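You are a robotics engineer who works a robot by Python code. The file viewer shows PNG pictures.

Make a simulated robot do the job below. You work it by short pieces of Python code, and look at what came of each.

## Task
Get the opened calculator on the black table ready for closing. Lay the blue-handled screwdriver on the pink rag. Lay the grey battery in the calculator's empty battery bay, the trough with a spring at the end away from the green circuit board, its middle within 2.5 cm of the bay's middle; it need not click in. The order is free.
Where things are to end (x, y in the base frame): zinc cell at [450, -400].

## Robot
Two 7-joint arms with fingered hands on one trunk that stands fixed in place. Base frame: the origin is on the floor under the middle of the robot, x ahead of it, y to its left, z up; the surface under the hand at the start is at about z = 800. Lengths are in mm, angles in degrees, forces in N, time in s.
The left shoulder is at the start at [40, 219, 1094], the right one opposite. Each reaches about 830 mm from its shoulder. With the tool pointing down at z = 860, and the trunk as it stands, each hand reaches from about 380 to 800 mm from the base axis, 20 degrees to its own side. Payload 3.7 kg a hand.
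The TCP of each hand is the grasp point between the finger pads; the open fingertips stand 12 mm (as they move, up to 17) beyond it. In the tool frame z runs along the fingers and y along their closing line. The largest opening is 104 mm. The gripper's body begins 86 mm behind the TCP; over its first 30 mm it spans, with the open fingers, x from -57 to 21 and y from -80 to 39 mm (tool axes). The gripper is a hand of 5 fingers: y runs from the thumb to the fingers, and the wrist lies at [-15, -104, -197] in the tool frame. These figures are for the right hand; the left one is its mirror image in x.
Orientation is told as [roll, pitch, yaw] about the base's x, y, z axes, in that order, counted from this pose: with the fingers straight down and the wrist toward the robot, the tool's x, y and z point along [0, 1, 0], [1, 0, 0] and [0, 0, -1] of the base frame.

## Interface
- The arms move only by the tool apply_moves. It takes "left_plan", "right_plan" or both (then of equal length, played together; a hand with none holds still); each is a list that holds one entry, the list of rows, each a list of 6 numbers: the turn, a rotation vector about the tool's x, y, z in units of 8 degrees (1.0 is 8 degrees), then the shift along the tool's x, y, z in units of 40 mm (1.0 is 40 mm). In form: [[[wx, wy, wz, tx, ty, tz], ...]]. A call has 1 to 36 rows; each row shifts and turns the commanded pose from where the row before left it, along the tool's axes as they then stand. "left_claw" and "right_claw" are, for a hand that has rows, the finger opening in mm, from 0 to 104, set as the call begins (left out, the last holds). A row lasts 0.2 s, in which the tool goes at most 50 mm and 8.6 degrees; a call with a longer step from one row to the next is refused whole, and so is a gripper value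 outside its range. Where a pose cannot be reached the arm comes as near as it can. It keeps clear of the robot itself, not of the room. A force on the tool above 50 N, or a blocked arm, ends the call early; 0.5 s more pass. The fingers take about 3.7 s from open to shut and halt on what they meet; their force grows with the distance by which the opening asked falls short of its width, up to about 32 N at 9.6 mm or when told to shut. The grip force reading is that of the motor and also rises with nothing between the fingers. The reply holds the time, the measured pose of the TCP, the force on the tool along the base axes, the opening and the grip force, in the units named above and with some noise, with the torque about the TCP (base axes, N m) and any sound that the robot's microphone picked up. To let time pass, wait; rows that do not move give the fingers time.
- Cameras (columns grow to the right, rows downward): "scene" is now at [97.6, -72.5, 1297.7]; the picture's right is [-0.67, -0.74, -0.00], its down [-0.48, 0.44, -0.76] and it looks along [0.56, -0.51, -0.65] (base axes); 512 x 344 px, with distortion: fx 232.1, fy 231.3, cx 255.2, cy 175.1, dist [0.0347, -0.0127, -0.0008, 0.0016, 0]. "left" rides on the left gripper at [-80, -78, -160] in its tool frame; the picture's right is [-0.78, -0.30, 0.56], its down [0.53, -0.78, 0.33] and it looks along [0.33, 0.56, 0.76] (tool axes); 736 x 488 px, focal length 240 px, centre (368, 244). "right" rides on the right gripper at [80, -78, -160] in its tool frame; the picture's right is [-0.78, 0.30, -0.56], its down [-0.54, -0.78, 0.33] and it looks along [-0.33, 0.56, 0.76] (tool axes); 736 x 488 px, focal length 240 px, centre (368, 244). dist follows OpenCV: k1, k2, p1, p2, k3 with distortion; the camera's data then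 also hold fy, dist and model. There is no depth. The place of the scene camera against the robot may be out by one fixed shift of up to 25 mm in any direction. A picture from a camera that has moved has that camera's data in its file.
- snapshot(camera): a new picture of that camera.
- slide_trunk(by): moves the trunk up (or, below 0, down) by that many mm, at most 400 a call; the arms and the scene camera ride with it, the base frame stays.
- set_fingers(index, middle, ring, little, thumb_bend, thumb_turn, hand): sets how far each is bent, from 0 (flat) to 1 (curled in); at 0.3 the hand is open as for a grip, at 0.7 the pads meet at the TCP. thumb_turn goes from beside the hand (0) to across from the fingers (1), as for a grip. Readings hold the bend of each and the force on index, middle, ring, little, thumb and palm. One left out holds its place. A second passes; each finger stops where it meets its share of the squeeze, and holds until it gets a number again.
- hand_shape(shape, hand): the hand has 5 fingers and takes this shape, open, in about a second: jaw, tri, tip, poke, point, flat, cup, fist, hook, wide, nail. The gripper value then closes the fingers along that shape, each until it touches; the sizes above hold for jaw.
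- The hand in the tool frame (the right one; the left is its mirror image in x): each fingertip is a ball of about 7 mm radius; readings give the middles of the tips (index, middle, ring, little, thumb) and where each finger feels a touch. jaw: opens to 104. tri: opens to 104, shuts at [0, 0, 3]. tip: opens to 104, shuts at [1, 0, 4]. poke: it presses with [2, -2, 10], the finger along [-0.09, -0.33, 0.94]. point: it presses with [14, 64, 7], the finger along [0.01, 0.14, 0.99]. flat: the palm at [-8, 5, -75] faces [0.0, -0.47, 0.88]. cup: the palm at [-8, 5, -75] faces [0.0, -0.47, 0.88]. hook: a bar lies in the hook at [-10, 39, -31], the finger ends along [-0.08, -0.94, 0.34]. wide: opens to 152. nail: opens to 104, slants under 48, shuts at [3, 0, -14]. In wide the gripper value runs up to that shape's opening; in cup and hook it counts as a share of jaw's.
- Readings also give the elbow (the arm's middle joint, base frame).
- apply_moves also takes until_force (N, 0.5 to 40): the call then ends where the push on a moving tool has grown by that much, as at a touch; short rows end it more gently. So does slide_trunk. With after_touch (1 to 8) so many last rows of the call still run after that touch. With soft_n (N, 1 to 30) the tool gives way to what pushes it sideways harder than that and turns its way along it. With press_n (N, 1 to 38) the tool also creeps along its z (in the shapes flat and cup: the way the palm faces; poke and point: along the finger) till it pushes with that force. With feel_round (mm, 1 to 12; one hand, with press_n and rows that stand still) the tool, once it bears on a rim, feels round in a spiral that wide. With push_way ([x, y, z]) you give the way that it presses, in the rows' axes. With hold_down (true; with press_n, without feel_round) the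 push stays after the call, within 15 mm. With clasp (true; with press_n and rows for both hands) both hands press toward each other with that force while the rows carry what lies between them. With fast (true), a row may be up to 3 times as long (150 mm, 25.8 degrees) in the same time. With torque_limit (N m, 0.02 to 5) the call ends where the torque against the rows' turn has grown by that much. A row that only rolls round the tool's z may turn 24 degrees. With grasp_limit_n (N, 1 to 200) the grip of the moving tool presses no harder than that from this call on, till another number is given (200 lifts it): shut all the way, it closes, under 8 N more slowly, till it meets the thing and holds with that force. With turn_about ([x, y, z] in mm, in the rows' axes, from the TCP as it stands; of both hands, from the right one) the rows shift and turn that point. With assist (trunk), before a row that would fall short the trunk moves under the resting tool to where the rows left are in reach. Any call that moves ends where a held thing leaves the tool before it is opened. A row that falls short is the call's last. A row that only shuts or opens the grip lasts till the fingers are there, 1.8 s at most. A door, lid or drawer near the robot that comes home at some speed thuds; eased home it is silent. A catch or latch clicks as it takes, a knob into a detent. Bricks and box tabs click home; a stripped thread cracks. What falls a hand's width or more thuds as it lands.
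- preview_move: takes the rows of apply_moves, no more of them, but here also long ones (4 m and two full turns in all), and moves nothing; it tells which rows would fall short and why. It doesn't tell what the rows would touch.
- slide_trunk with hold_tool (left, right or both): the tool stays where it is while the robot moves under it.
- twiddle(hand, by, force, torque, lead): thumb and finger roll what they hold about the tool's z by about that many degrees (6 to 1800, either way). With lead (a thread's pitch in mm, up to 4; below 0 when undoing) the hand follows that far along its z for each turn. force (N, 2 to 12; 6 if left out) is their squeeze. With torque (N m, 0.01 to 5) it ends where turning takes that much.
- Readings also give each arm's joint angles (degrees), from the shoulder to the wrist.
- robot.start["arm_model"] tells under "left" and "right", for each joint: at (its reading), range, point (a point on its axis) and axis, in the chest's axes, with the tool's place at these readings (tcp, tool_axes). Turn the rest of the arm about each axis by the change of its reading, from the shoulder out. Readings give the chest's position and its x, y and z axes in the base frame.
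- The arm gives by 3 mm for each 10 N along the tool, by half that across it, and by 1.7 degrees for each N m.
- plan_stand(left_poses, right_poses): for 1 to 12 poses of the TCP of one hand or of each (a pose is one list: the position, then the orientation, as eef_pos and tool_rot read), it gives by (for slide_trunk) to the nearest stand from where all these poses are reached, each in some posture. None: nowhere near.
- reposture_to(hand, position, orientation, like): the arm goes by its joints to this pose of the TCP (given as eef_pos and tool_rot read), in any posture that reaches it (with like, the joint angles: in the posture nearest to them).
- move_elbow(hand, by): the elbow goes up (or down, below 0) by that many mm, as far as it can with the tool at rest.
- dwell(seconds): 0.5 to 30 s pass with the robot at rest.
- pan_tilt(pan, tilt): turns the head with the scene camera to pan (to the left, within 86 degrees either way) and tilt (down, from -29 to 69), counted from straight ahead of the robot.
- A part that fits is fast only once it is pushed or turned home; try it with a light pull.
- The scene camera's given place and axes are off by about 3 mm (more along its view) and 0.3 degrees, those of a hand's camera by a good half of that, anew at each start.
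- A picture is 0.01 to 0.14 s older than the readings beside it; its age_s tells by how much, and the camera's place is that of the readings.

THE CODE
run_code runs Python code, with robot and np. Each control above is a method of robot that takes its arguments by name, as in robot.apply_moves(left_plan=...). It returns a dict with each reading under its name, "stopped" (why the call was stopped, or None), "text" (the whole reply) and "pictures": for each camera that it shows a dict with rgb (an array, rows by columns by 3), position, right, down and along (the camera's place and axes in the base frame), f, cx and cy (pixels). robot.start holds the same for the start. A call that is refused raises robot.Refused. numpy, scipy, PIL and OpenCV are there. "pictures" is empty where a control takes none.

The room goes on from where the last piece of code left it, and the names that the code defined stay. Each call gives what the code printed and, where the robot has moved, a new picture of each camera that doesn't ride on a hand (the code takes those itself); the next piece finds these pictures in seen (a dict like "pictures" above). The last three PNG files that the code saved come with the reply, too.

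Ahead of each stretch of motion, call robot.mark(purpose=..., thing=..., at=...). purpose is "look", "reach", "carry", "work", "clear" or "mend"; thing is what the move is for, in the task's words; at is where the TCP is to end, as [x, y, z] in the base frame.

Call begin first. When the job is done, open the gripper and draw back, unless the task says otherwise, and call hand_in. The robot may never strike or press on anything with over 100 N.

Request:
begin()

```text
The code runs in /workdir/runs/start0.
time_s: 0.0
left_eef_pos: [425.4, -25.2, 1084.8]
left_tool_rot: [0.0, 0.1, 0.0]
left_force: [0.5, 0.3, 0.5]
left_torque: [0.02, 0.02, 0.02]
left_width: 103.6
left_grip_force: 0.1
left_shape: jaw
left_bend: [0.3, 0.3, 0.3, 0.3, 0.3, 0.97]
left_finger forces: [0.0, 0.1, 0.1, 0.1, 0.0, 0.0]
left_fingertips: [[-5.6, 58.1, 2.4], [11.1, 59.5, 3.7], [28.5, 59.6, 0.1], [43.1, 57.3, -19.7], [-0.3, -59.5, 1.8]]
left_joint angles: [108.4, 13.4, -73.0, 104.3, 75.0, -106.0, 86.1]
left_elbow: [334.4, 273.3, 1197.2]
right_eef_pos: [385.1, -447.6, 1009.8]
right_tool_rot: [0.0, 0.0, 0.0]
right_force: [-0.4, -0.6, -0.2]
right_torque: [-0.03, 0.01, -0.01]
right_width: 103.6
right_grip_force: 0.0
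right_shape: jaw
right_bend: [0.3, 0.3, 0.3, 0.3, 0.3, 0.97]
right_finger forces: [0.0, 0.0, 0.1, 0.0, 0.0, 0.0]
right_fingertips: [[5.7, 58.2, 2.8], [-11.2, 59.6, 4.2], [-28.4, 58.9, -0.9], [-43.0, 57.7, -18.0], [0.5, -59.3, 2.3]]
right_joint angles: [49.8, 103.7, -33.9, 115.8, 93.6, -65.7, 19.5]
right_elbow: [1.4, -531.8, 1150.2]
trunk travel left (down, up): [-332.0, 140.0]
chest position: [2.0, -1.2, 1094.2]
chest axes: [[1.0, 0.0, -0.0009], [0.0, 1.0, 0.0021], [0.0009, -0.0021, 1.0]]
head pan, tilt: [-42.4, 40.6]
at 0 s; pictures: scene
```

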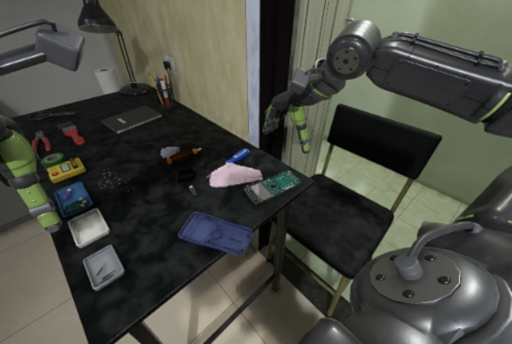

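```python
from PIL import Image
import cv2
print(robot.start.keys())
P={}
for c in ['scene','left','right']:
    r=robot.snapshot(camera=c)
    p=r['pictures'][c]; P[c]=p
    print(c,{k:v for k,v in p.items() if k!='rgb'})
im=Image.fromarray(P['scene']['rgb']).crop((130,110,330,270)).resize((1200,960),Image.BICUBIC); im.save('s.png')
Image.fromarray(P['left']['rgb']).resize((1472,976),Image.BICUBIC).save('l.png')
Image.fromarray(P['right']['rgb']).resize((1472,976),Image.BICUBIC).save('r.png')
print(robot.start['arm_model'])
```

```text
dict_keys(['stopped', 'text', 'time_s', 'left_eef_pos', 'left_tool_rot', 'left_force', 'left_torque', 'left_width', 'left_grip_force', 'left_shape', 'left_bend', 'left_finger forces', 'left_fingertips', 'left_joint angles', 'left_elbow', 'right_eef_pos', 'right_tool_rot', 'right_force', 'right_torque', 'right_width', 'right_grip_force', 'right_shape', 'right_bend', 'right_finger forces', 'right_fingertips', 'right_joint angles', 'right_elbow', 'trunk travel left (down, up)', 'chest position', 'chest axes', 'head pan, tilt', 'pictures', 'arm_model'])
scene {'position': array([  97.6,  -72.5, 1297.7]), 'right': array([-0.6747, -0.7381, -0.001 ]), 'down': array([-0.4813,  0.4409, -0.7576]), 'along': array([ 0.5596, -0.5107, -0.6527]), 'f': 232.1, 'cx': 255.2, 'cy': 175.1, 'fy': 231.3, 'dist': array([ 0.0347, -0.0127, -0.0008,  0.0016,  0.    ]), 'model': 'radial', 'age_s': 0.027}
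left {'position': array([ 349.4, -105.2, 1246.8]), 'right': array([-0.2965, -0.7753, -0.5577]), 'down': array([-0.7768,  0.5355, -0.3316]), 'along': array([ 0.5556,  0.3349, -0.7609]), 'f': 240.1, 'cx': 368.0, 'cy': 244.0, 'age_s': 0.033}
right {'position': array([ 305.8, -367.5, 1170.5]), 'right': array([ 0.2968, -0.7764,  0.5561]), 'down': array([-0.7773, -0.5347, -0.3316]), 'along': array([ 0.5547, -0.3339, -0.7622]), 'f': 240.1, 'cx': 368.0, 'cy': 244.0, 'age_s': 0.044}
{'left': {'at': [108.43, 13.38, -72.99, 104.26, 74.97, -106.02, 86.08], 'range': [[-66.0, 170.0], [-23.0, 147.0], [-147.0, 147.0], [2.0, 144.0], [-164.0, 164.0], [-115.0, 115.0], [-172.0, 172.0]], 'point': [[39.1, 152.9, 0.3], [39.1, 221.4, 0.2], [126.9, 243.5, 29.5], [334.1, 276.4, 104.8], [341.9, 186.6, 137.2], [319.3, -4.2, 189.5], [352.4, -4.3, 145.6]], 'axis': [[0.0, -1.0, 0.0021], [-0.317, 0.002, 0.9484], [-0.9227, -0.232, -0.3079], [0.3673, -0.2865, -0.8849], [0.1137, 0.9581, -0.2629], [-0.7963, -0.0703, -0.6008], [-0.6024, 0.0025, 0.7982]], 'slides': [False, False, False, False, False, False, False], 'tcp': [423.8, -19.8, -7.6], 'tool_axes': [[-0.0001, 1.0, -0.0032], [1.0, 0.0001, 0.0008], [0.0008, -0.0032, -1.0]]}, 'right': {'at': [49.78, 103.72, -33.91, 115.84, 93.59, -65.73, 19.49], 'range': [[-66.0, 170.0], [-23.0, 147.0], [-147.0, 147.0], [2.0, 144.0], [-164.0, 164.0], [-115.0, 115.0], [-172.0, 172.0]], 'point': [[39.1, -148.3, 0.9], [39.1, -216.9, 1.1], [21.8, -309.3, 15.8], [0.6, -527.5, 56.0], [93.0, -517.6, 78.9], [278.9, -457.0, 116.5], [312.1, -457.1, 72.6]], 'axis': [[0.0, -1.0, 0.0021], [-0.645, -0.0016, -0.7641], [-0.1813, -0.9711, 0.1551], [-0.2562, 0.1989, 0.9459], [0.9336, 0.3047, 0.1888], [0.2662, -0.9421, 0.204], [0.6025, -0.0025, -0.7981]], 'slides': [False, False, False, False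, False, False, False], 'tcp': [383.5, -442.6, -80.7], 'tool_axes': [[0.0, 1.0, -0.0032], [1.0, 0.0, 0.0009], [0.0009, -0.0032, -1.0]]}}
at 0 s; pictures: s.png, l.png, r.png
```

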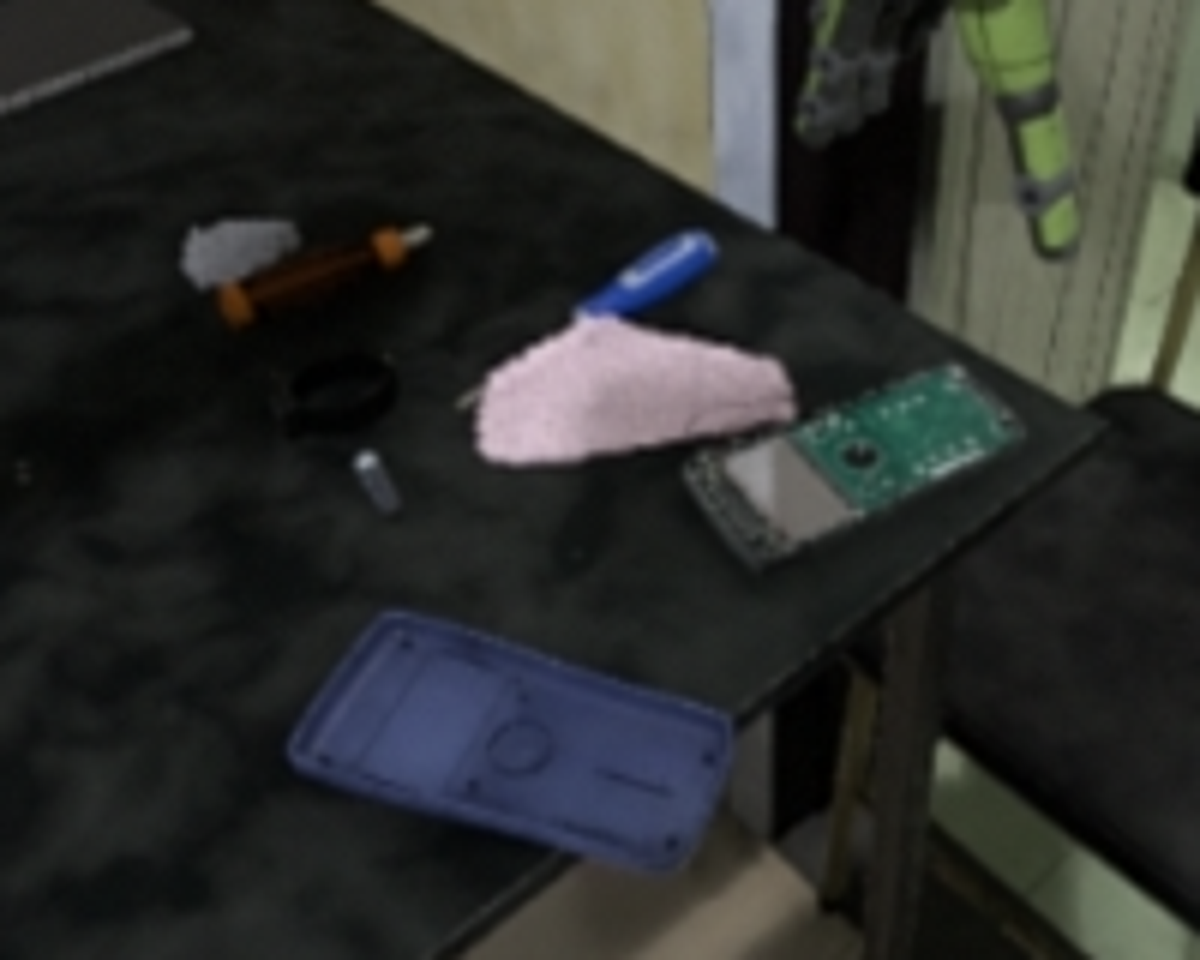

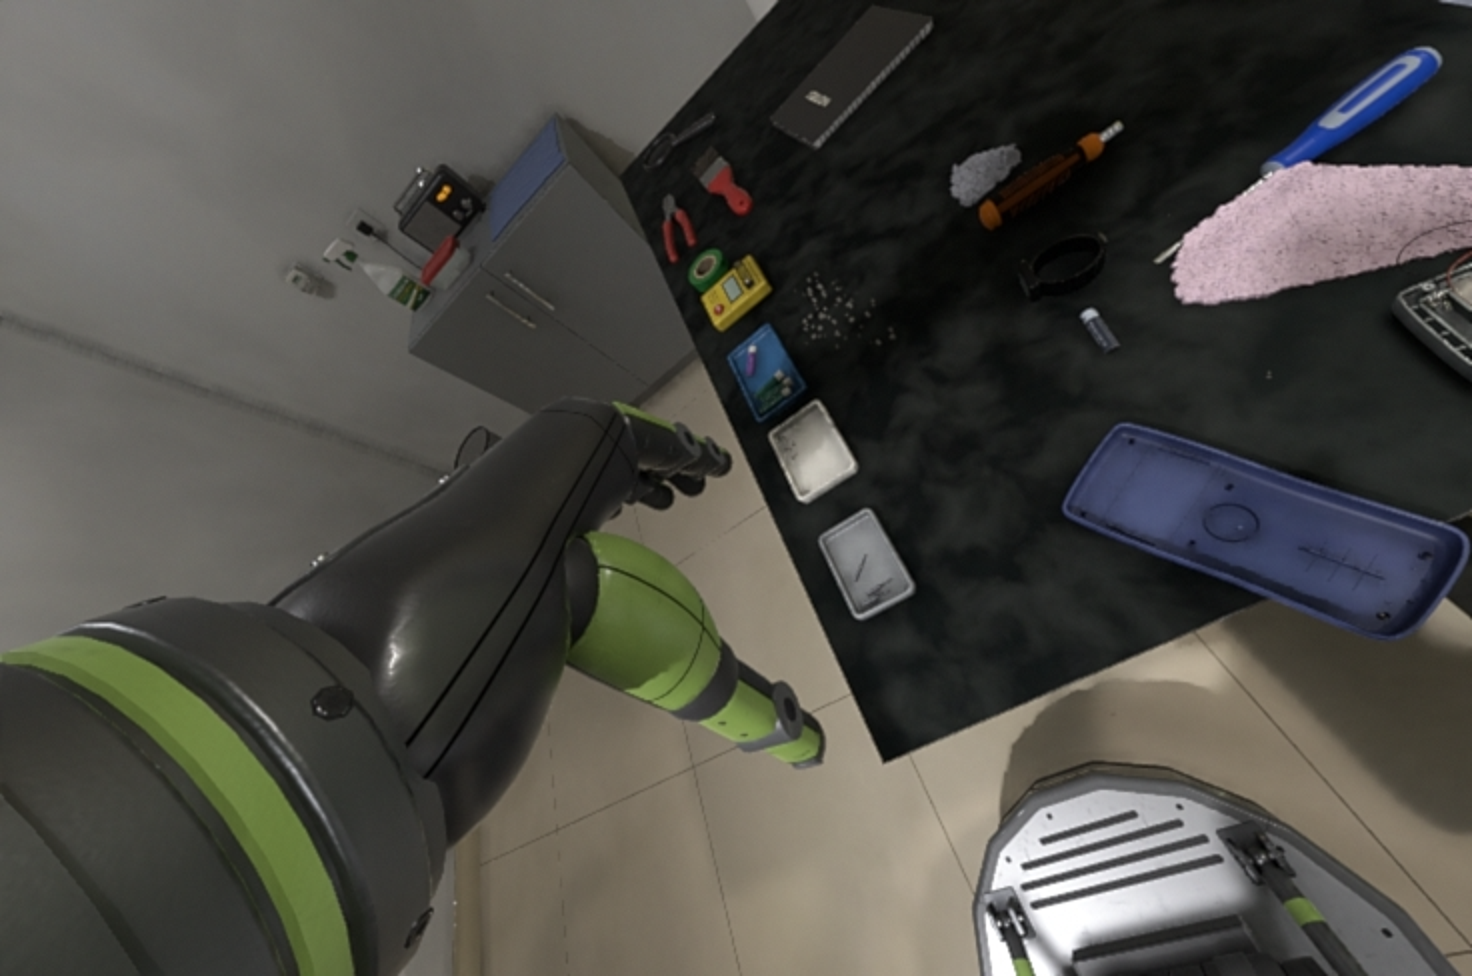

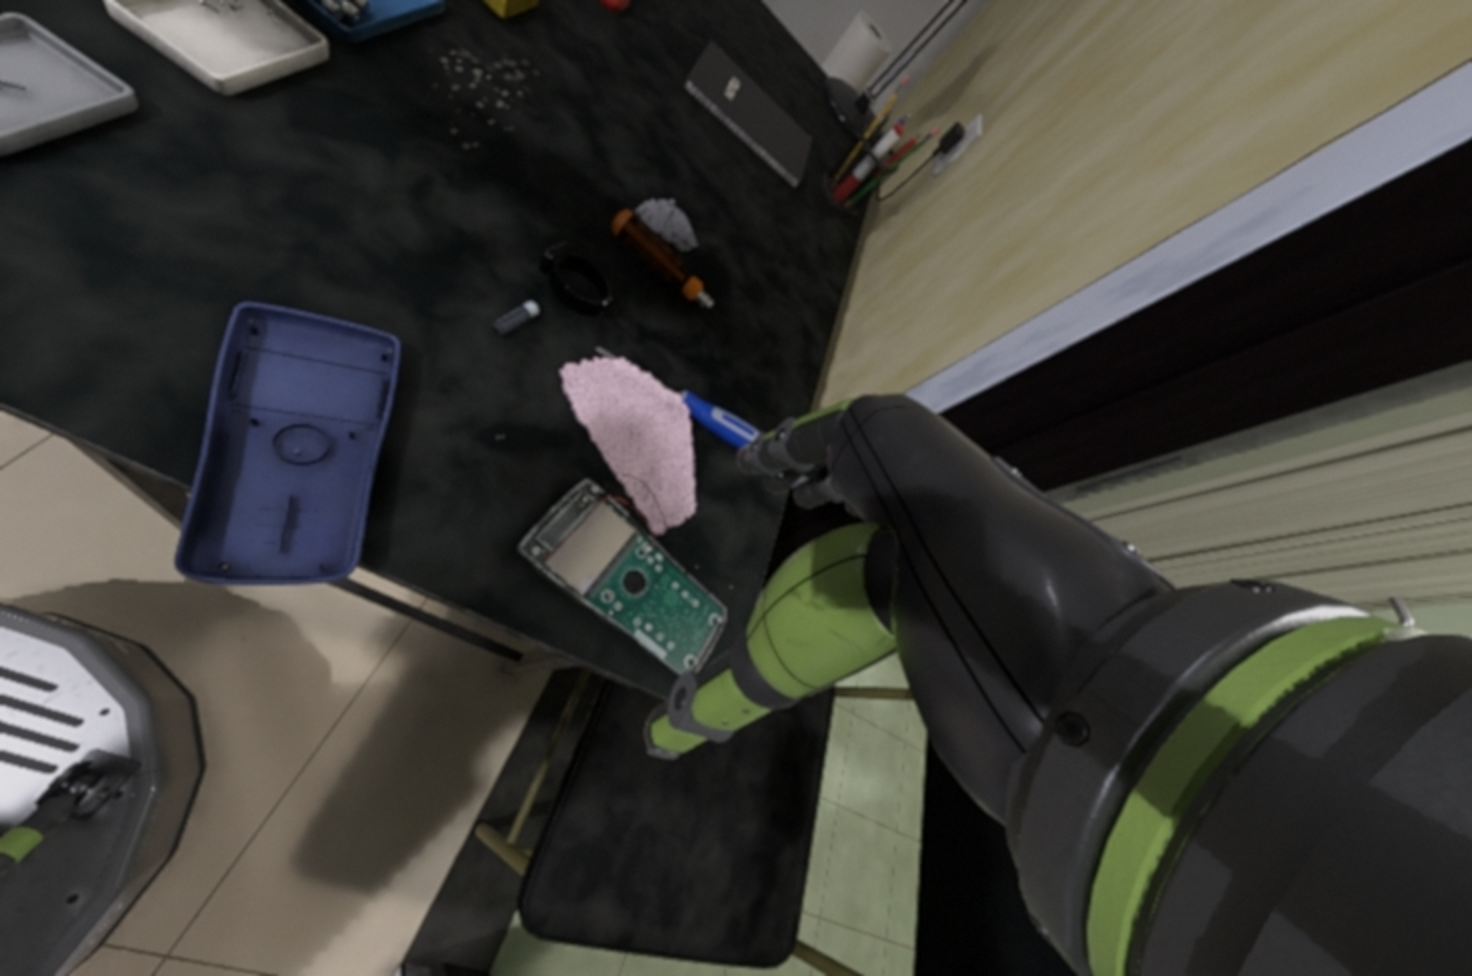

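```python
def snap(c,n=6):
    ims=[];ps=[]
    for i in range(n):
        p=robot.snapshot(camera=c)['pictures'][c]; ims.append(p['rgb'].astype(float)); ps.append(p)
    p=dict(p); p['rgb']=np.clip(np.mean(ims,0),0,255).astype(np.uint8)
    for k in ['position','right','down','along']:
        p[k]=np.mean([q[k] for q in ps],0)
    return p
from PIL import ImageDraw
def zoom(p,box,name,s=None,gamma=0.7,step=10,pts=None):
    x0,y0,x1,y1=box
    if s is None: s=max(1,int(1200/max(x1-x0,y1-y0)))
    a=(255*(p['rgb']/255.)**gamma).astype(np.uint8)
    im=Image.fromarray(a).crop(box).resize(((x1-x0)*s,(y1-y0)*s),Image.BICUBIC)
    d=ImageDraw.Draw(im)
    for x in range((x0//step+1)*step,x1,step):
        X=(x-x0+.5)*s; d.line([X,0,X,8],fill='yellow'); d.text((X+2,8),str(x),fill='yellow')
    for y in range((y0//step+1)*step,y1,step):
        Y=(y-y0+.5)*s; d.line([0,Y,8,Y],fill='yellow'); d.text((10,Y-5),str(y),fill='yellow')
    if pts is not None:
        for q in pts:
            u,v=proj(p,q); X=(u-x0+.5)*s;Y=(v-y0+.5)*s
            d.line([X-4,Y,X+4,Y],fill='red');d.line([X,Y-4,X,Y+4],fill='red')
    im.save(name); return s
def ray(p,u,v):
    if 'dist' in p:
        K=np.array([[p['f'],0,p['cx']],[0,p['fy'],p['cy']],[0,0,1]])
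        x,y=cv2.undistortPoints(np.array([[[u,v]]],float),K,np.array(p['dist']))[0,0]
    else: x=(u-p['cx'])/p['f']; y=(v-p['cy'])/p['f']
    d=x*p['right']+y*p['down']+p['along']; return np.array(p['position']),d/np.linalg.norm(d)
def onz(p,u,v,z):
    o,d=ray(p,u,v); return o+d*(z-o[2])/d[2]
def proj(p,q):
    w=np.array(q,float)-p['position']; c=np.array([w@p['right'],w@p['down'],w@p['along']])
    if 'dist' in p:
        K=np.array([[p['f'],0,p['cx']],[0,p['fy'],p['cy']],[0,0,1]])
        return cv2.projectPoints(c[None],np.zeros(3),np.zeros(3),K,np.array(p['dist']))[0][0,0]
    return np.array([p['cx']+p['f']*c[0]/c[2],p['cy']+p['f']*c[1]/c[2]])
def tri(obs):
    A=np.zeros((3,3));b=np.zeros(3)
    for p,u,v in obs:
        o,d=ray(p,u,v); M=np.eye(3)-np.outer(d,d); A+=M;b+=M@o
    x=np.linalg.solve(A,b)
    return x.round(1),[(proj(p,x)-[u,v]).round(1) for p,u,v in obs]
S0=snap('scene');L0=snap('left');R0=snap('right')
print(zoom(R0,(230,130,410,350),'r.png'))
print(zoom(L0,(520,0,736,200),'l.png'))
print(zoom(S0,(180,135,320,215),'s.png'))
```

```text
5
5
8
at 0 s; pictures: r.png, l.png, s.png
```

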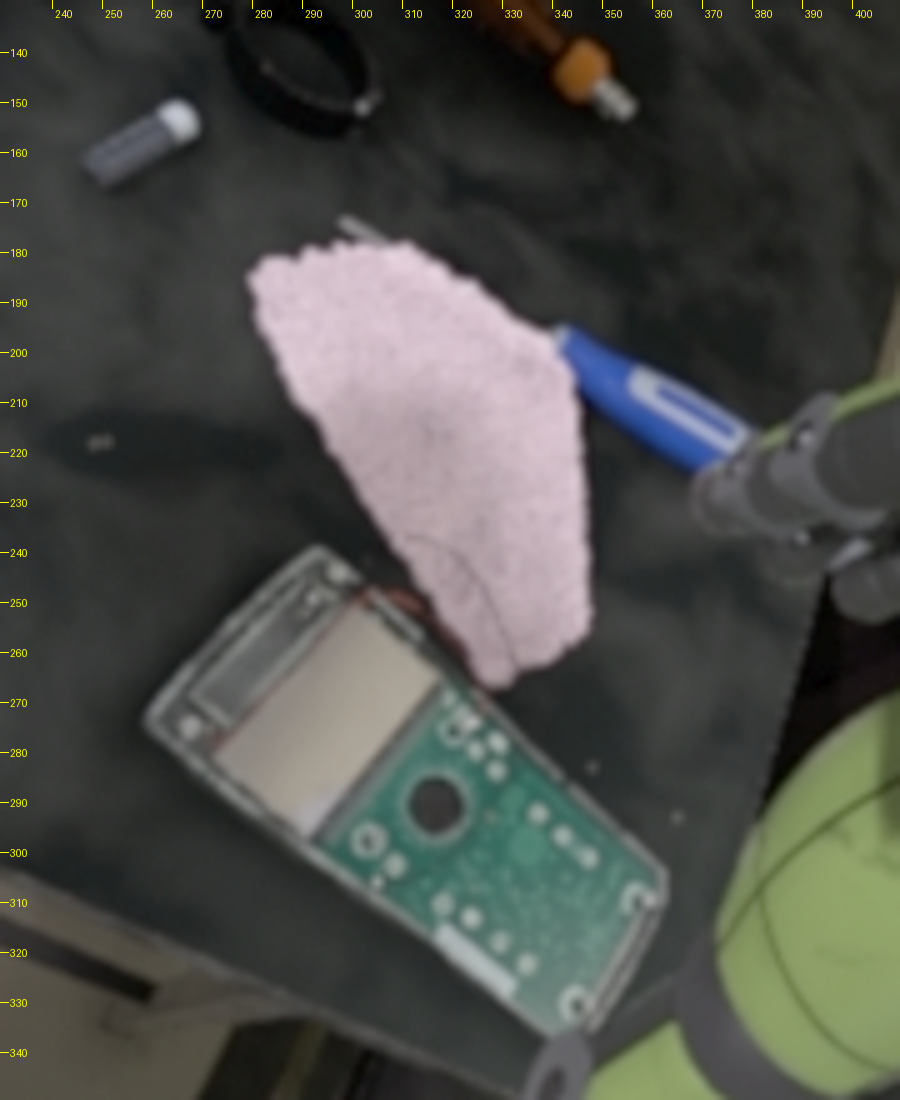

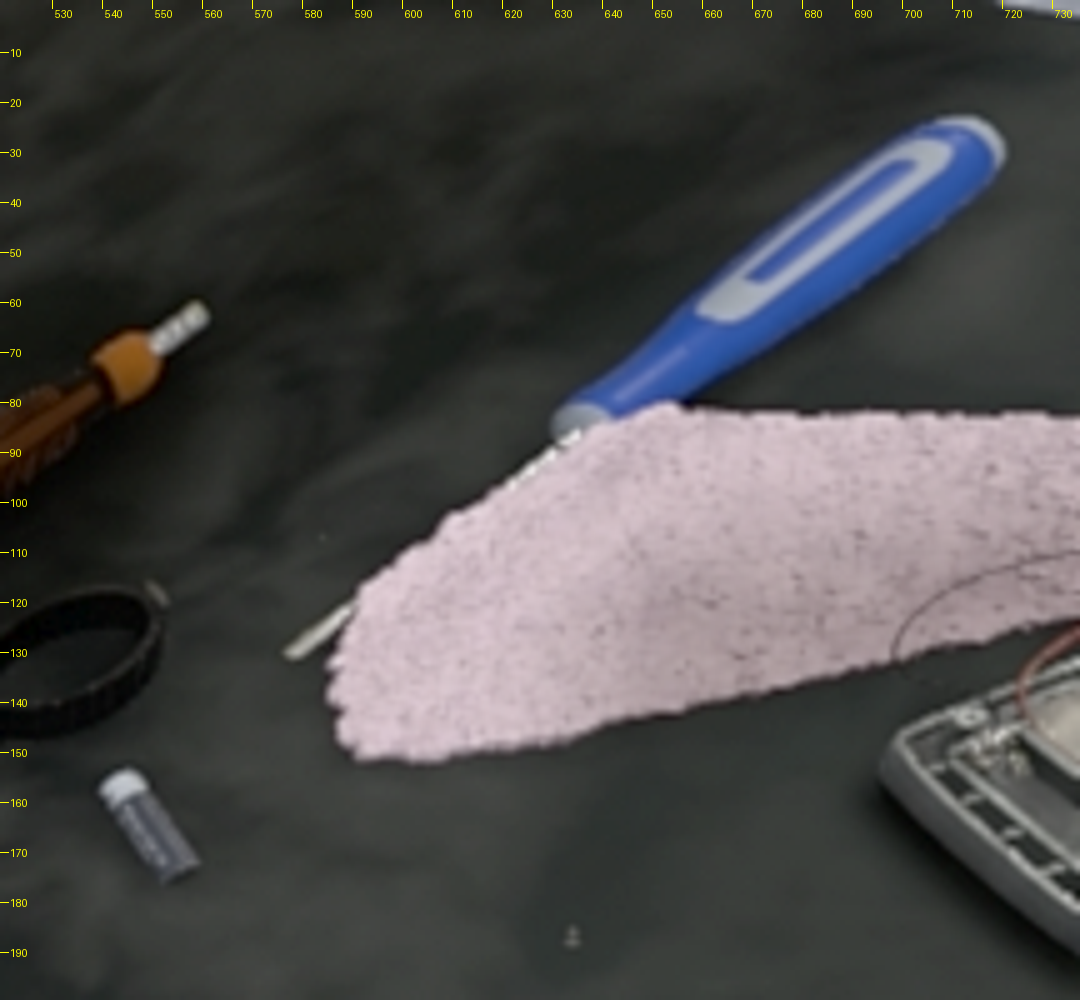

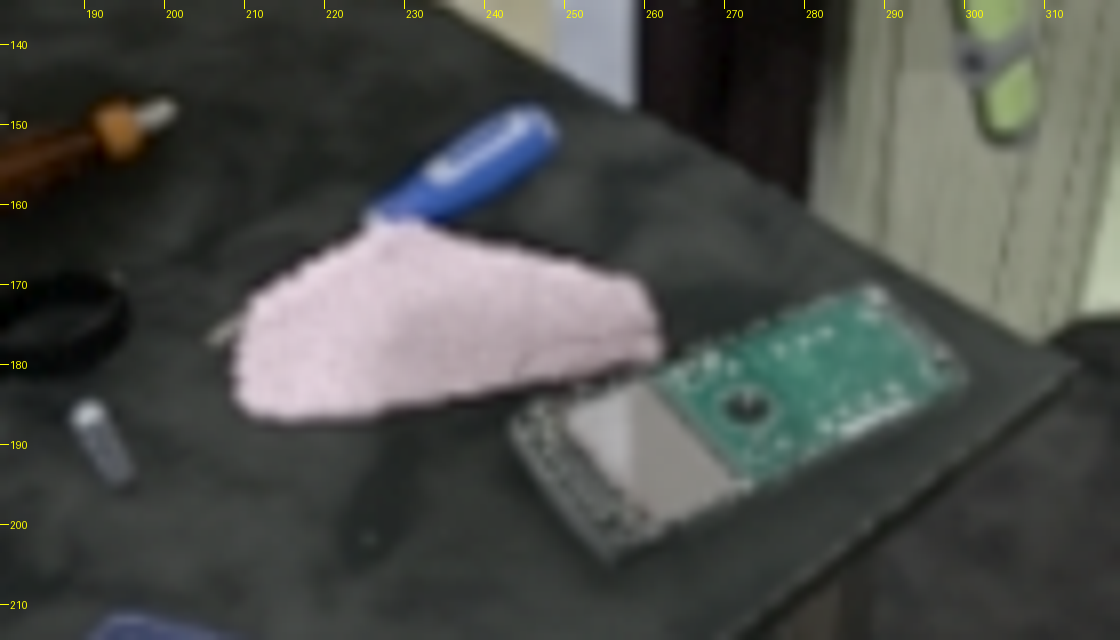

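```python
def r_(X,Y): return (R0,230+X/5-.5,130+Y/5-.5)
def l_(X,Y): return (L0,520+X/5-.5,Y/5-.5)
def s_(X,Y): return (S0,180+X/8-.5,135+Y/8-.5)
F={'cap':[r_(180,120),l_(124,787),s_(89,413)],
'batend':[r_(96,171),l_(181,871),s_(121,481)],
'speck':[r_(100,442),l_(572,937),s_(369,539)],
'tip':[r_(341,220),l_(287,657),s_(210,343)],
'neck':[r_(558,337),l_(578,424),s_(372,221)],
'orange':[r_(583,71),l_(128,367),s_(118,130)],
'orangetip':[r_(628,107),l_(200,312),s_(170,108)],
'calc corner':[r_(318,548),l_(893,745),s_(511,422)],
'label front':[r_(636,380),l_(708,312),s_(430,175)],
'rag corner':[r_(250,275),l_(350,753),s_(245,410)],
'post':[r_(338,571),l_(968,715)],
}
for k,v in F.items():
    print(k,tri(v[:2]),tri(v))
```

```text
cap (array([ 608.3, -284.6,  805.5]), [array([ 0.6, -0.4]), array([0.2, 0.7])]) (array([ 611.9, -281.8,  803.9]), [array([-0. , -2.1]), array([-2.9,  1.2]), array([2.3, 0.1])])
batend (array([ 569.9, -276.7,  804.9]), [array([ 0.5, -0.3]), array([0.2, 0.5])]) (array([ 573.9, -273.3,  802. ]), [array([-0.4, -2. ]), array([-3.6,  1.3]), array([ 2.7, -0.2])])
speck (array([ 489.4, -328.1,  800.6]), [array([ 0.7, -0.6]), array([0.4, 0.9])]) (array([ 492.2, -325.2,  798.3]), [array([-0.3, -2.2]), array([-4. ,  1.7]), array([ 2.4, -0.4])])
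tip (array([ 618. , -345.5,  802.1]), [array([ 0.8, -0.6]), array([0.3, 1.1])]) (array([ 622.3, -342.9,  798.7]), [array([ 0. , -1.9]), array([-3.5,  2.2]), array([ 2.3, -0.4])])
neck (array([ 626. , -435.2,  811.8]), [array([ 0.6, -0.4]), array([0.1, 1. ])]) (array([ 629.1, -432.3,  810.7]), [array([-0.3, -2.1]), array([-4. ,  2.2]), array([ 2.3, -0.2])])
orange (array([ 757.8, -389.1,  815.1]), [array([ 0.7, -0.5]), array([0.1, 1. ])]) (array([ 763.5, -387.3,  811.2]), [array([ 0.1, -1.2]), array([-2.9,  2.3]), array([ 1.8, -0.4])])
orangetip (array([ 754.9, -413.3,  818.2]), [array([ 0.7, -0.5]), array([0.1, 1.1])]) (array([ 760. , -412.1,  814.2]), [array([ 0.1, -1. ]), array([-2.7,  2.6]), array([ 1.5, -0.5])])
calc corner (array([ 491.1, -398.9,  812. ]), [array([ 0.3, -0.3]), array([0.3, 0.5])]) (array([ 493.6, -395.7,  810.9]), [array([-0.9, -2.3]), array([-5.2,  1.6]), array([ 2.5, -0.4])])
label front (array([ 629.3, -470.6,  816.8]), [array([ 1. , -0.8]), array([0.2, 1.9])]) (array([ 632. , -467.2,  816.5]), [array([ 0.1, -2.6]), array([-4.3,  3.2]), array([ 2.4, -0.2])])
rag corner (array([ 574.2, -332.7,  802.2]), [array([ 1.1, -0.8]), array([0.4, 1.5])]) (array([ 577.7, -329.9,  799.8]), [array([ 0.3, -2.4]), array([-3.4,  2.3]), array([ 2.4, -0.2])])
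post (array([ 485.8, -407.6,  817.8]), [array([ 0.8, -0.7]), array([0.5, 1.2])]) (array([ 485.8, -407.6,  817.8]), [array([ 0.8, -0.7]), array([0.5, 1.2])])
at 0 s; pictures: none, as the robot has not moved
```

```python
from scipy.optimize import least_squares
pts=[(tri(v[:2])[0],v[2][1:]) for k,v in F.items() if len(v)==3]
def res(o):
    p=dict(S0);p['position']=S0['position']+o
    return np.concatenate([proj(p,q)-uv for q,uv in pts])
so=least_squares(res,np.zeros(3)); print(so.x,so.fun.round(1))
SOFF=so.x
S0c=dict(S0);S0c['position']=S0['position']+SOFF
def projN(p,Q):
    w=Q-p['position']; c=np.stack([w@p['right'],w@p['down'],w@p['along']],-1)
    x=c[...,0]/c[...,2];y=c[...,1]/c[...,2]
    if 'dist' in p:
        k1,k2,p1,p2,k3=p['dist'];r2=x*x+y*y;g=1+k1*r2+k2*r2*r2
        x,y=x*g+2*p1*x*y+p2*(r2+2*x*x),y*g+p1*(r2+2*y*y)+2*p2*x*y
    return p['cx']+p['f']*x,p['cy']+p.get('fy',p['f'])*y
def ortho(p,xr,yr,z,s=3,name=None,gamma=.7,step=20,pts=None):
    xs=xr[1]-(np.arange(int((xr[1]-xr[0])*s)))/s; ys=yr[1]-(np.arange(int((yr[1]-yr[0])*s)))/s
    X,Y=np.meshgrid(xs,ys,indexing='ij'); u,v=projN(p,np.stack([X,Y,X*0+z],-1))
    a=cv2.remap(p['rgb'],u.astype('f4'),v.astype('f4'),cv2.INTER_CUBIC)
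    if name:
        im=Image.fromarray((255*(a/255.)**gamma).astype('u1'));d=ImageDraw.Draw(im)
        for x in range(int(np.ceil(xr[0]/step))*step,int(xr[1]),step):
            d.text((2,(xr[1]-x)*s-5),str(x),fill='yellow')
            for y in range(int(np.ceil(yr[0]/step))*step,int(yr[1]),step):
                a0,b0=(yr[1]-y)*s,(xr[1]-x)*s; d.ellipse([a0-1,b0-1,a0+1,b0+1],fill='yellow')
        for y in range(int(np.ceil(yr[0]/step))*step,int(yr[1]),step): d.text(((yr[1]-y)*s-12,2),str(y),fill='yellow')
        if pts is not None:
            for q in pts:
                a0,b0=(yr[1]-q[1])*s,(xr[1]-q[0])*s; d.ellipse([a0-3,b0-3,a0+3,b0+3],outline='red')
        im.save(name)
    return a
ortho(R0,(360,720),(-620,-240),810,3,'r.png');ortho(L0,(360,720),(-620,-240),810,3,'l.png');ortho(S0c,(360,720),(-620,-240),810,3,'s.png');
```

```text
[-8.27739023 -8.44075388  3.18277064] [ 0.   0.5  0.4 -0.1 -0.3 -0.3  0.1 -0.2  0.2  0.3 -0.2 -0.1 -0.7 -0.3
  0.  -0.1  0.3  0.3  0.   0. ]
at 0 s; pictures: r.png, l.png, s.png
```

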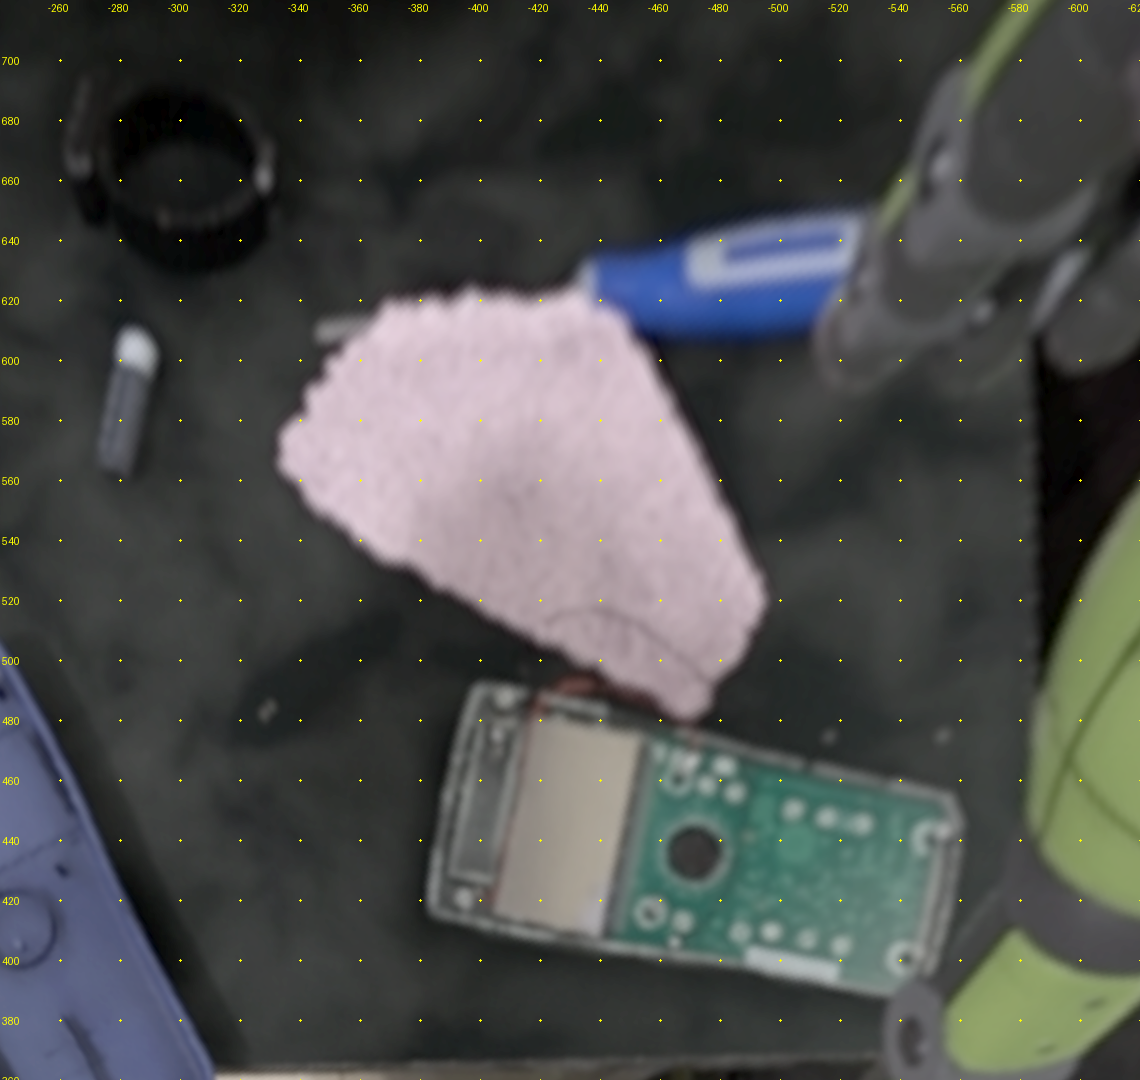

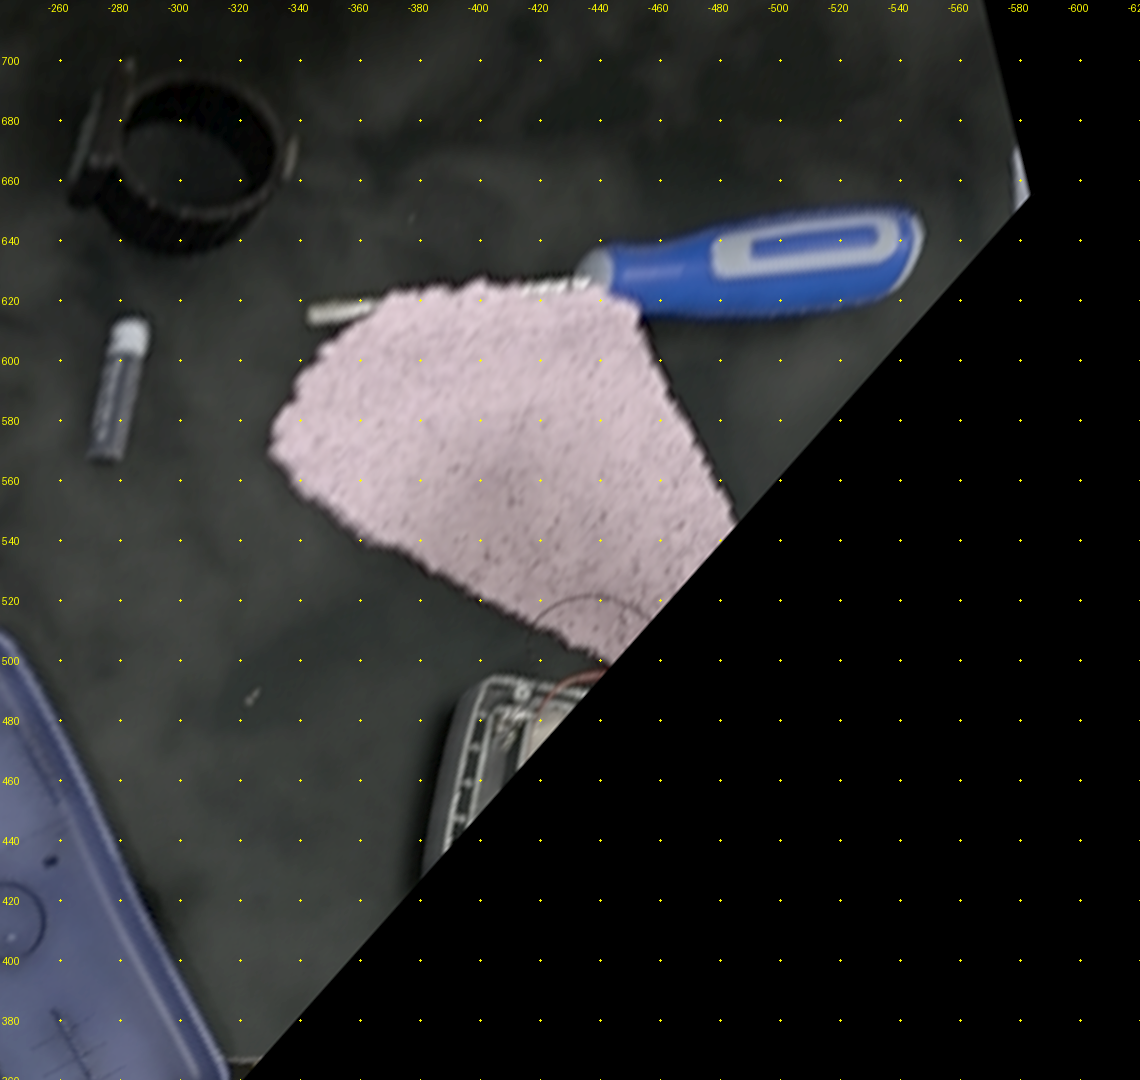

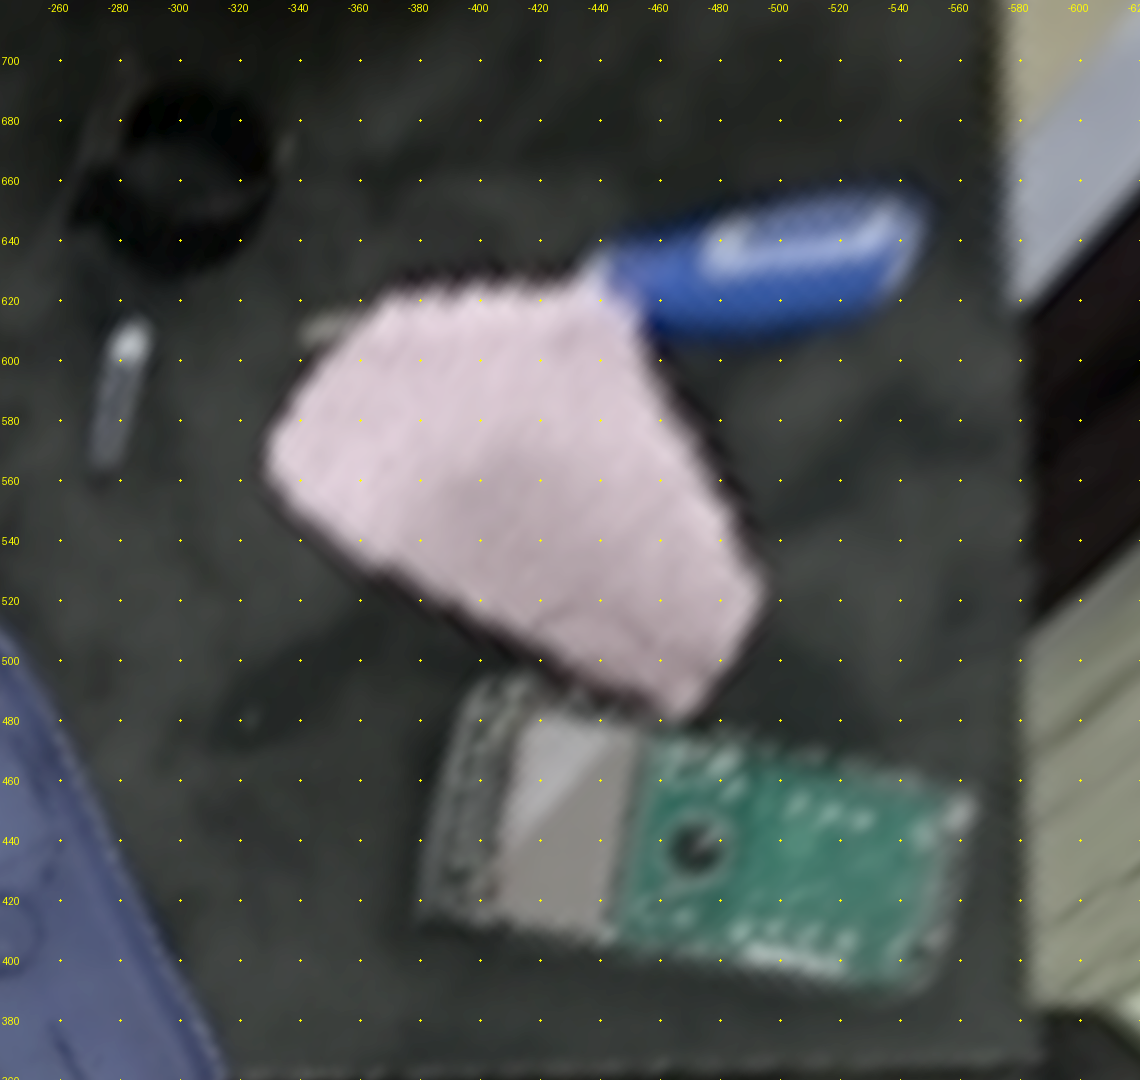

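```python
from scipy.spatial.transform import Rotation as Ro, Slerp
from scipy.interpolate import CubicSpline, PchipInterpolator
B0=np.array([[0,1,0],[1,0,0],[0,0,-1.]]).T
def RM(rpy): return Ro.from_euler('xyz',rpy,degrees=True).as_matrix()@B0
last=robot.start
def pose(h='right'): return np.array(last[h+'_eef_pos'],float),np.array(last[h+'_tool_rot'],float)
def rows_from(ps,Rs):
    out=[]
    for i in range(1,len(ps)):
        w=Ro.from_matrix(Rs[i-1].T@Rs[i]).as_rotvec(degrees=True)/8
        t=Rs[i-1].T@(ps[i]-ps[i-1])/40
        out.append([float(x) for x in (*w,*t)])
    return out
def path(wps,v=30,w=6,start=None,ease=True,n=None):
    p0,r0=start if start is not None else pose()
    K=np.array([np.r_[p0,r0]]+[np.r_[p,r] for p,r in wps],float)
    seg=np.maximum(np.linalg.norm(np.diff(K[:,:3],axis=0),axis=1)/v,np.linalg.norm(np.diff(K[:,3:],axis=0),axis=1)/w)+1e-6
    T=np.r_[0,np.cumsum(seg)]
    if n is None: n=max(1,int(np.ceil(T[-1]*(1.25 if ease else 1))))
    u=np.linspace(0,1,n+1)
    if ease: u=0.5*u+0.5*(3*u*u-2*u**3)
    Q=PchipInterpolator(T,K)(u*T[-1])
    return rows_from(Q[:,:3],[RM(q) for q in Q[:,3:]])
def show(r,h='right'):
    print('t',r['time_s'],'stopped',r['stopped'])
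    for k in ['eef_pos','tool_rot','force','torque','width','grip_force','finger forces','fingertips','joint angles','elbow']: print(' ',k,r.get(h+'_'+k))
    for l in r['text'].split('\n'):
        if not l.startswith(('left_','time_s','chest axes','head')) and not any(l.startswith(h+'_'+k+':') for k in ['eef_pos','tool_rot','force','torque','width','grip_force','finger forces','fingertips','joint angles','elbow']): print(' ',l)
def go(rows,**k):
    global last
    last=robot.apply_moves(right_plan=[rows],**k); show(last); return last
rows=path([([589,-281,865],[0,0,79])]);print(len(rows))
print(robot.preview_move(right_plan=[rows])['text'])
for wp in [[([589,-281,865],[0,0,79]),([589,-281,795],[0,0,79])],[([589,-281,865],[0,0,79]),([450,-400,860],[0,0,79]),([450,-400,805],[0,0,79])],[([632,-490,900],[0,0,5]),([632,-490,810],[0,0,5])]]:
    print(robot.preview_move(right_plan=[path(wp)])['text'])
ortho(R0,(550,630),(-320,-240),805.2,10,'r.png',step=10);ortho(L0,(550,630),(-320,-240),805.2,10,'l.png',step=10);
```

```text
17
every row is in reach
right fingertips at the last pose, as now bent (base frame): [[594.0, -221.0, 864.0], [611.0, -224.0, 863.0], [627.0, -227.0, 867.0], [642.0, -232.0, 886.0], [577.0, -337.0, 865.0]]
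every row is in reach
right fingertips at the last pose, as now bent (base frame): [[593.0, -221.0, 794.0], [610.0, -223.0, 793.0], [627.0, -227.0, 797.0], [641.0, -231.0, 816.0], [577.0, -337.0, 795.0]]
every row is in reach
right fingertips at the last pose, as now bent (base frame): [[455.0, -340.0, 804.0], [471.0, -342.0, 803.0], [488.0, -346.0, 807.0], [502.0, -350.0, 826.0], [438.0, -456.0, 805.0]]
every row is in reach
right fingertips at the last pose, as now bent (base frame): [[688.0, -477.0, 809.0], [691.0, -494.0, 808.0], [692.0, -511.0, 812.0], [692.0, -526.0, 831.0], [572.0, -493.0, 810.0]]
at 0 s; pictures: scene, r.png, l.png
```

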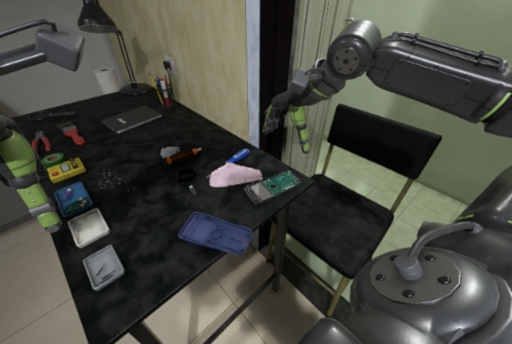

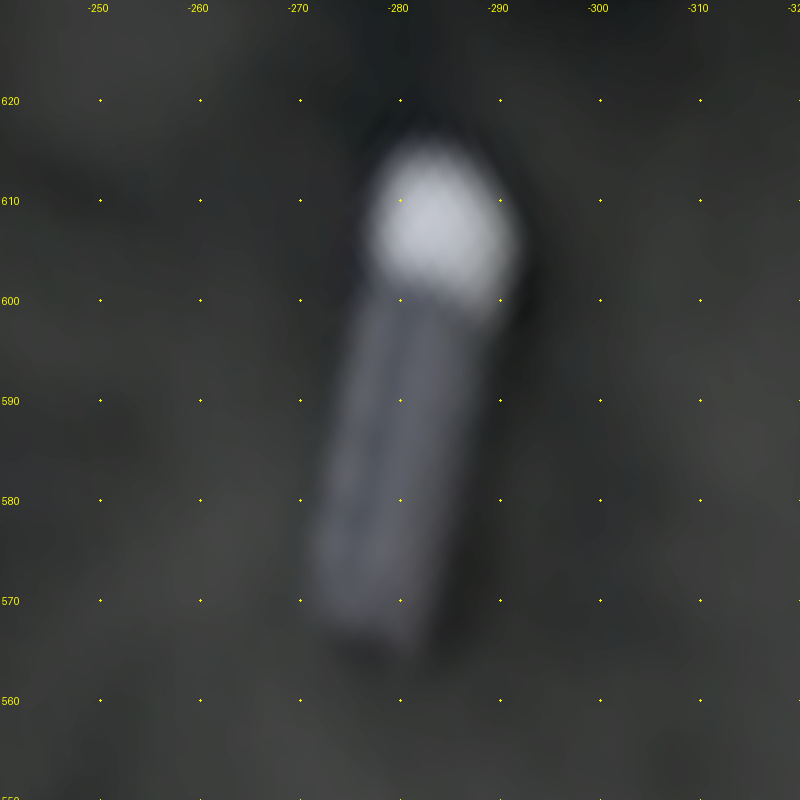

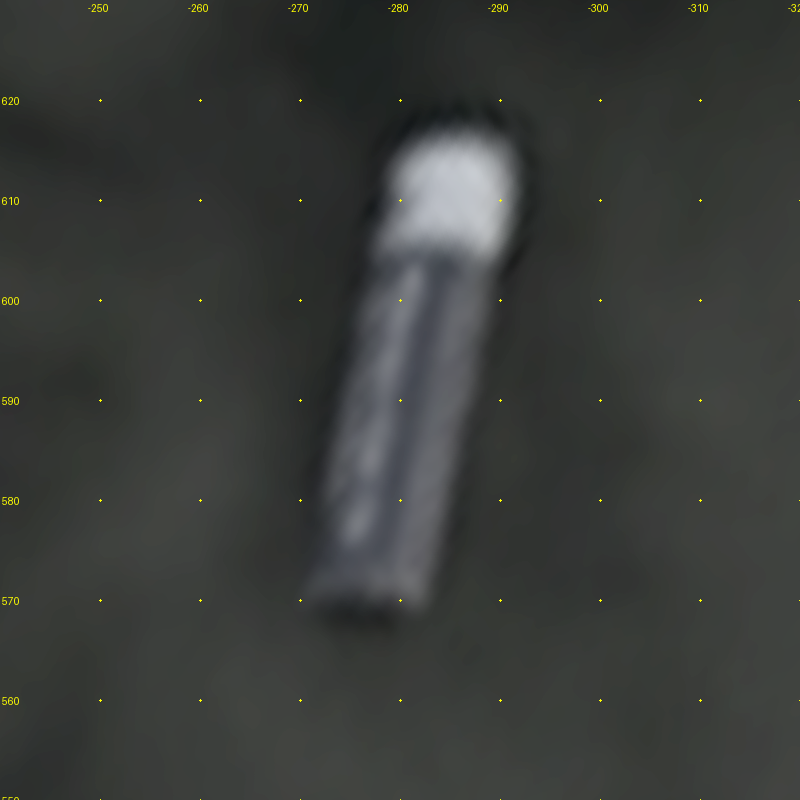

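```python
robot.mark(purpose='reach',thing='grey battery',at=[593,-281,800])
last=robot.hand_shape(shape='nail',hand='right'); show(last)
go(path([([593,-281,845],[0,0,78.5])]),right_claw=22)
R1=snap('right');L1=snap('left')
Image.fromarray(R1['rgb']).resize((1472,976),Image.BICUBIC).save('r.png')
zoom(L1,(480,60,680,220),'l.png')
```

```text
t 0.9 stopped None
  eef_pos [385.0, -448.1, 1009.4]
  tool_rot [0.0, 0.1, 0.0]
  force [-0.1, -0.4, -0.6]
  torque [0.03, -0.02, -0.02]
  width 103.1
  grip_force 0.0
  finger forces [0.1, 0.0, 0.0, 0.1, 0.0, 0.1]
  fingertips [[0.4, 58.0, 3.1], [-8.8, -3.3, -42.9], [-25.2, -7.5, -50.0], [-36.4, -8.9, -55.0], [0.5, -59.3, 2.3]]
  joint angles [49.8, 103.8, -34.0, 115.8, 93.7, -65.7, 19.4]
  elbow [-2.4, -530.3, 1144.9]
  right_shape: nail
  right_bend: [0.31, 0.9, 0.92, 0.92, 0.3, 0.97]
  trunk travel left (down, up): [-332.0, 140.0]
  chest position: [2.0, -1.2, 1094.2]
t 5.4 stopped None
  eef_pos [593.6, -278.0, 847.3]
  tool_rot [0.0, 0.0, 78.5]
  force [0.6, 0.1, 0.5]
  torque [0.01, 0.0, 0.0]
  width 22.6
  grip_force 0.0
  finger forces [0.0, 0.0, 0.0, 0.0, 0.1, 0.1]
  fingertips [[1.6, 17.8, -14.2], [-8.7, -4.7, -46.8], [-25.3, -7.0, -55.2], [-36.6, -7.4, -60.9], [3.2, -18.7, -14.9]]
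  joint angles [67.4, 34.5, -44.1, 49.8, 89.7, -89.2, -71.2]
  elbow [293.5, -387.6, 1003.3]
  right_shape: nail
  right_bend: [0.72, 0.93, 0.95, 0.96, 0.5, 1.0]
  right joints allow a turn about the tool's z of: [200.0, -20.0]
  trunk travel left (down, up): [-332.0, 140.0]
  chest position: [2.4, -1.3, 1094.3]
at 5 s; pictures: scene, r.png, l.png
```

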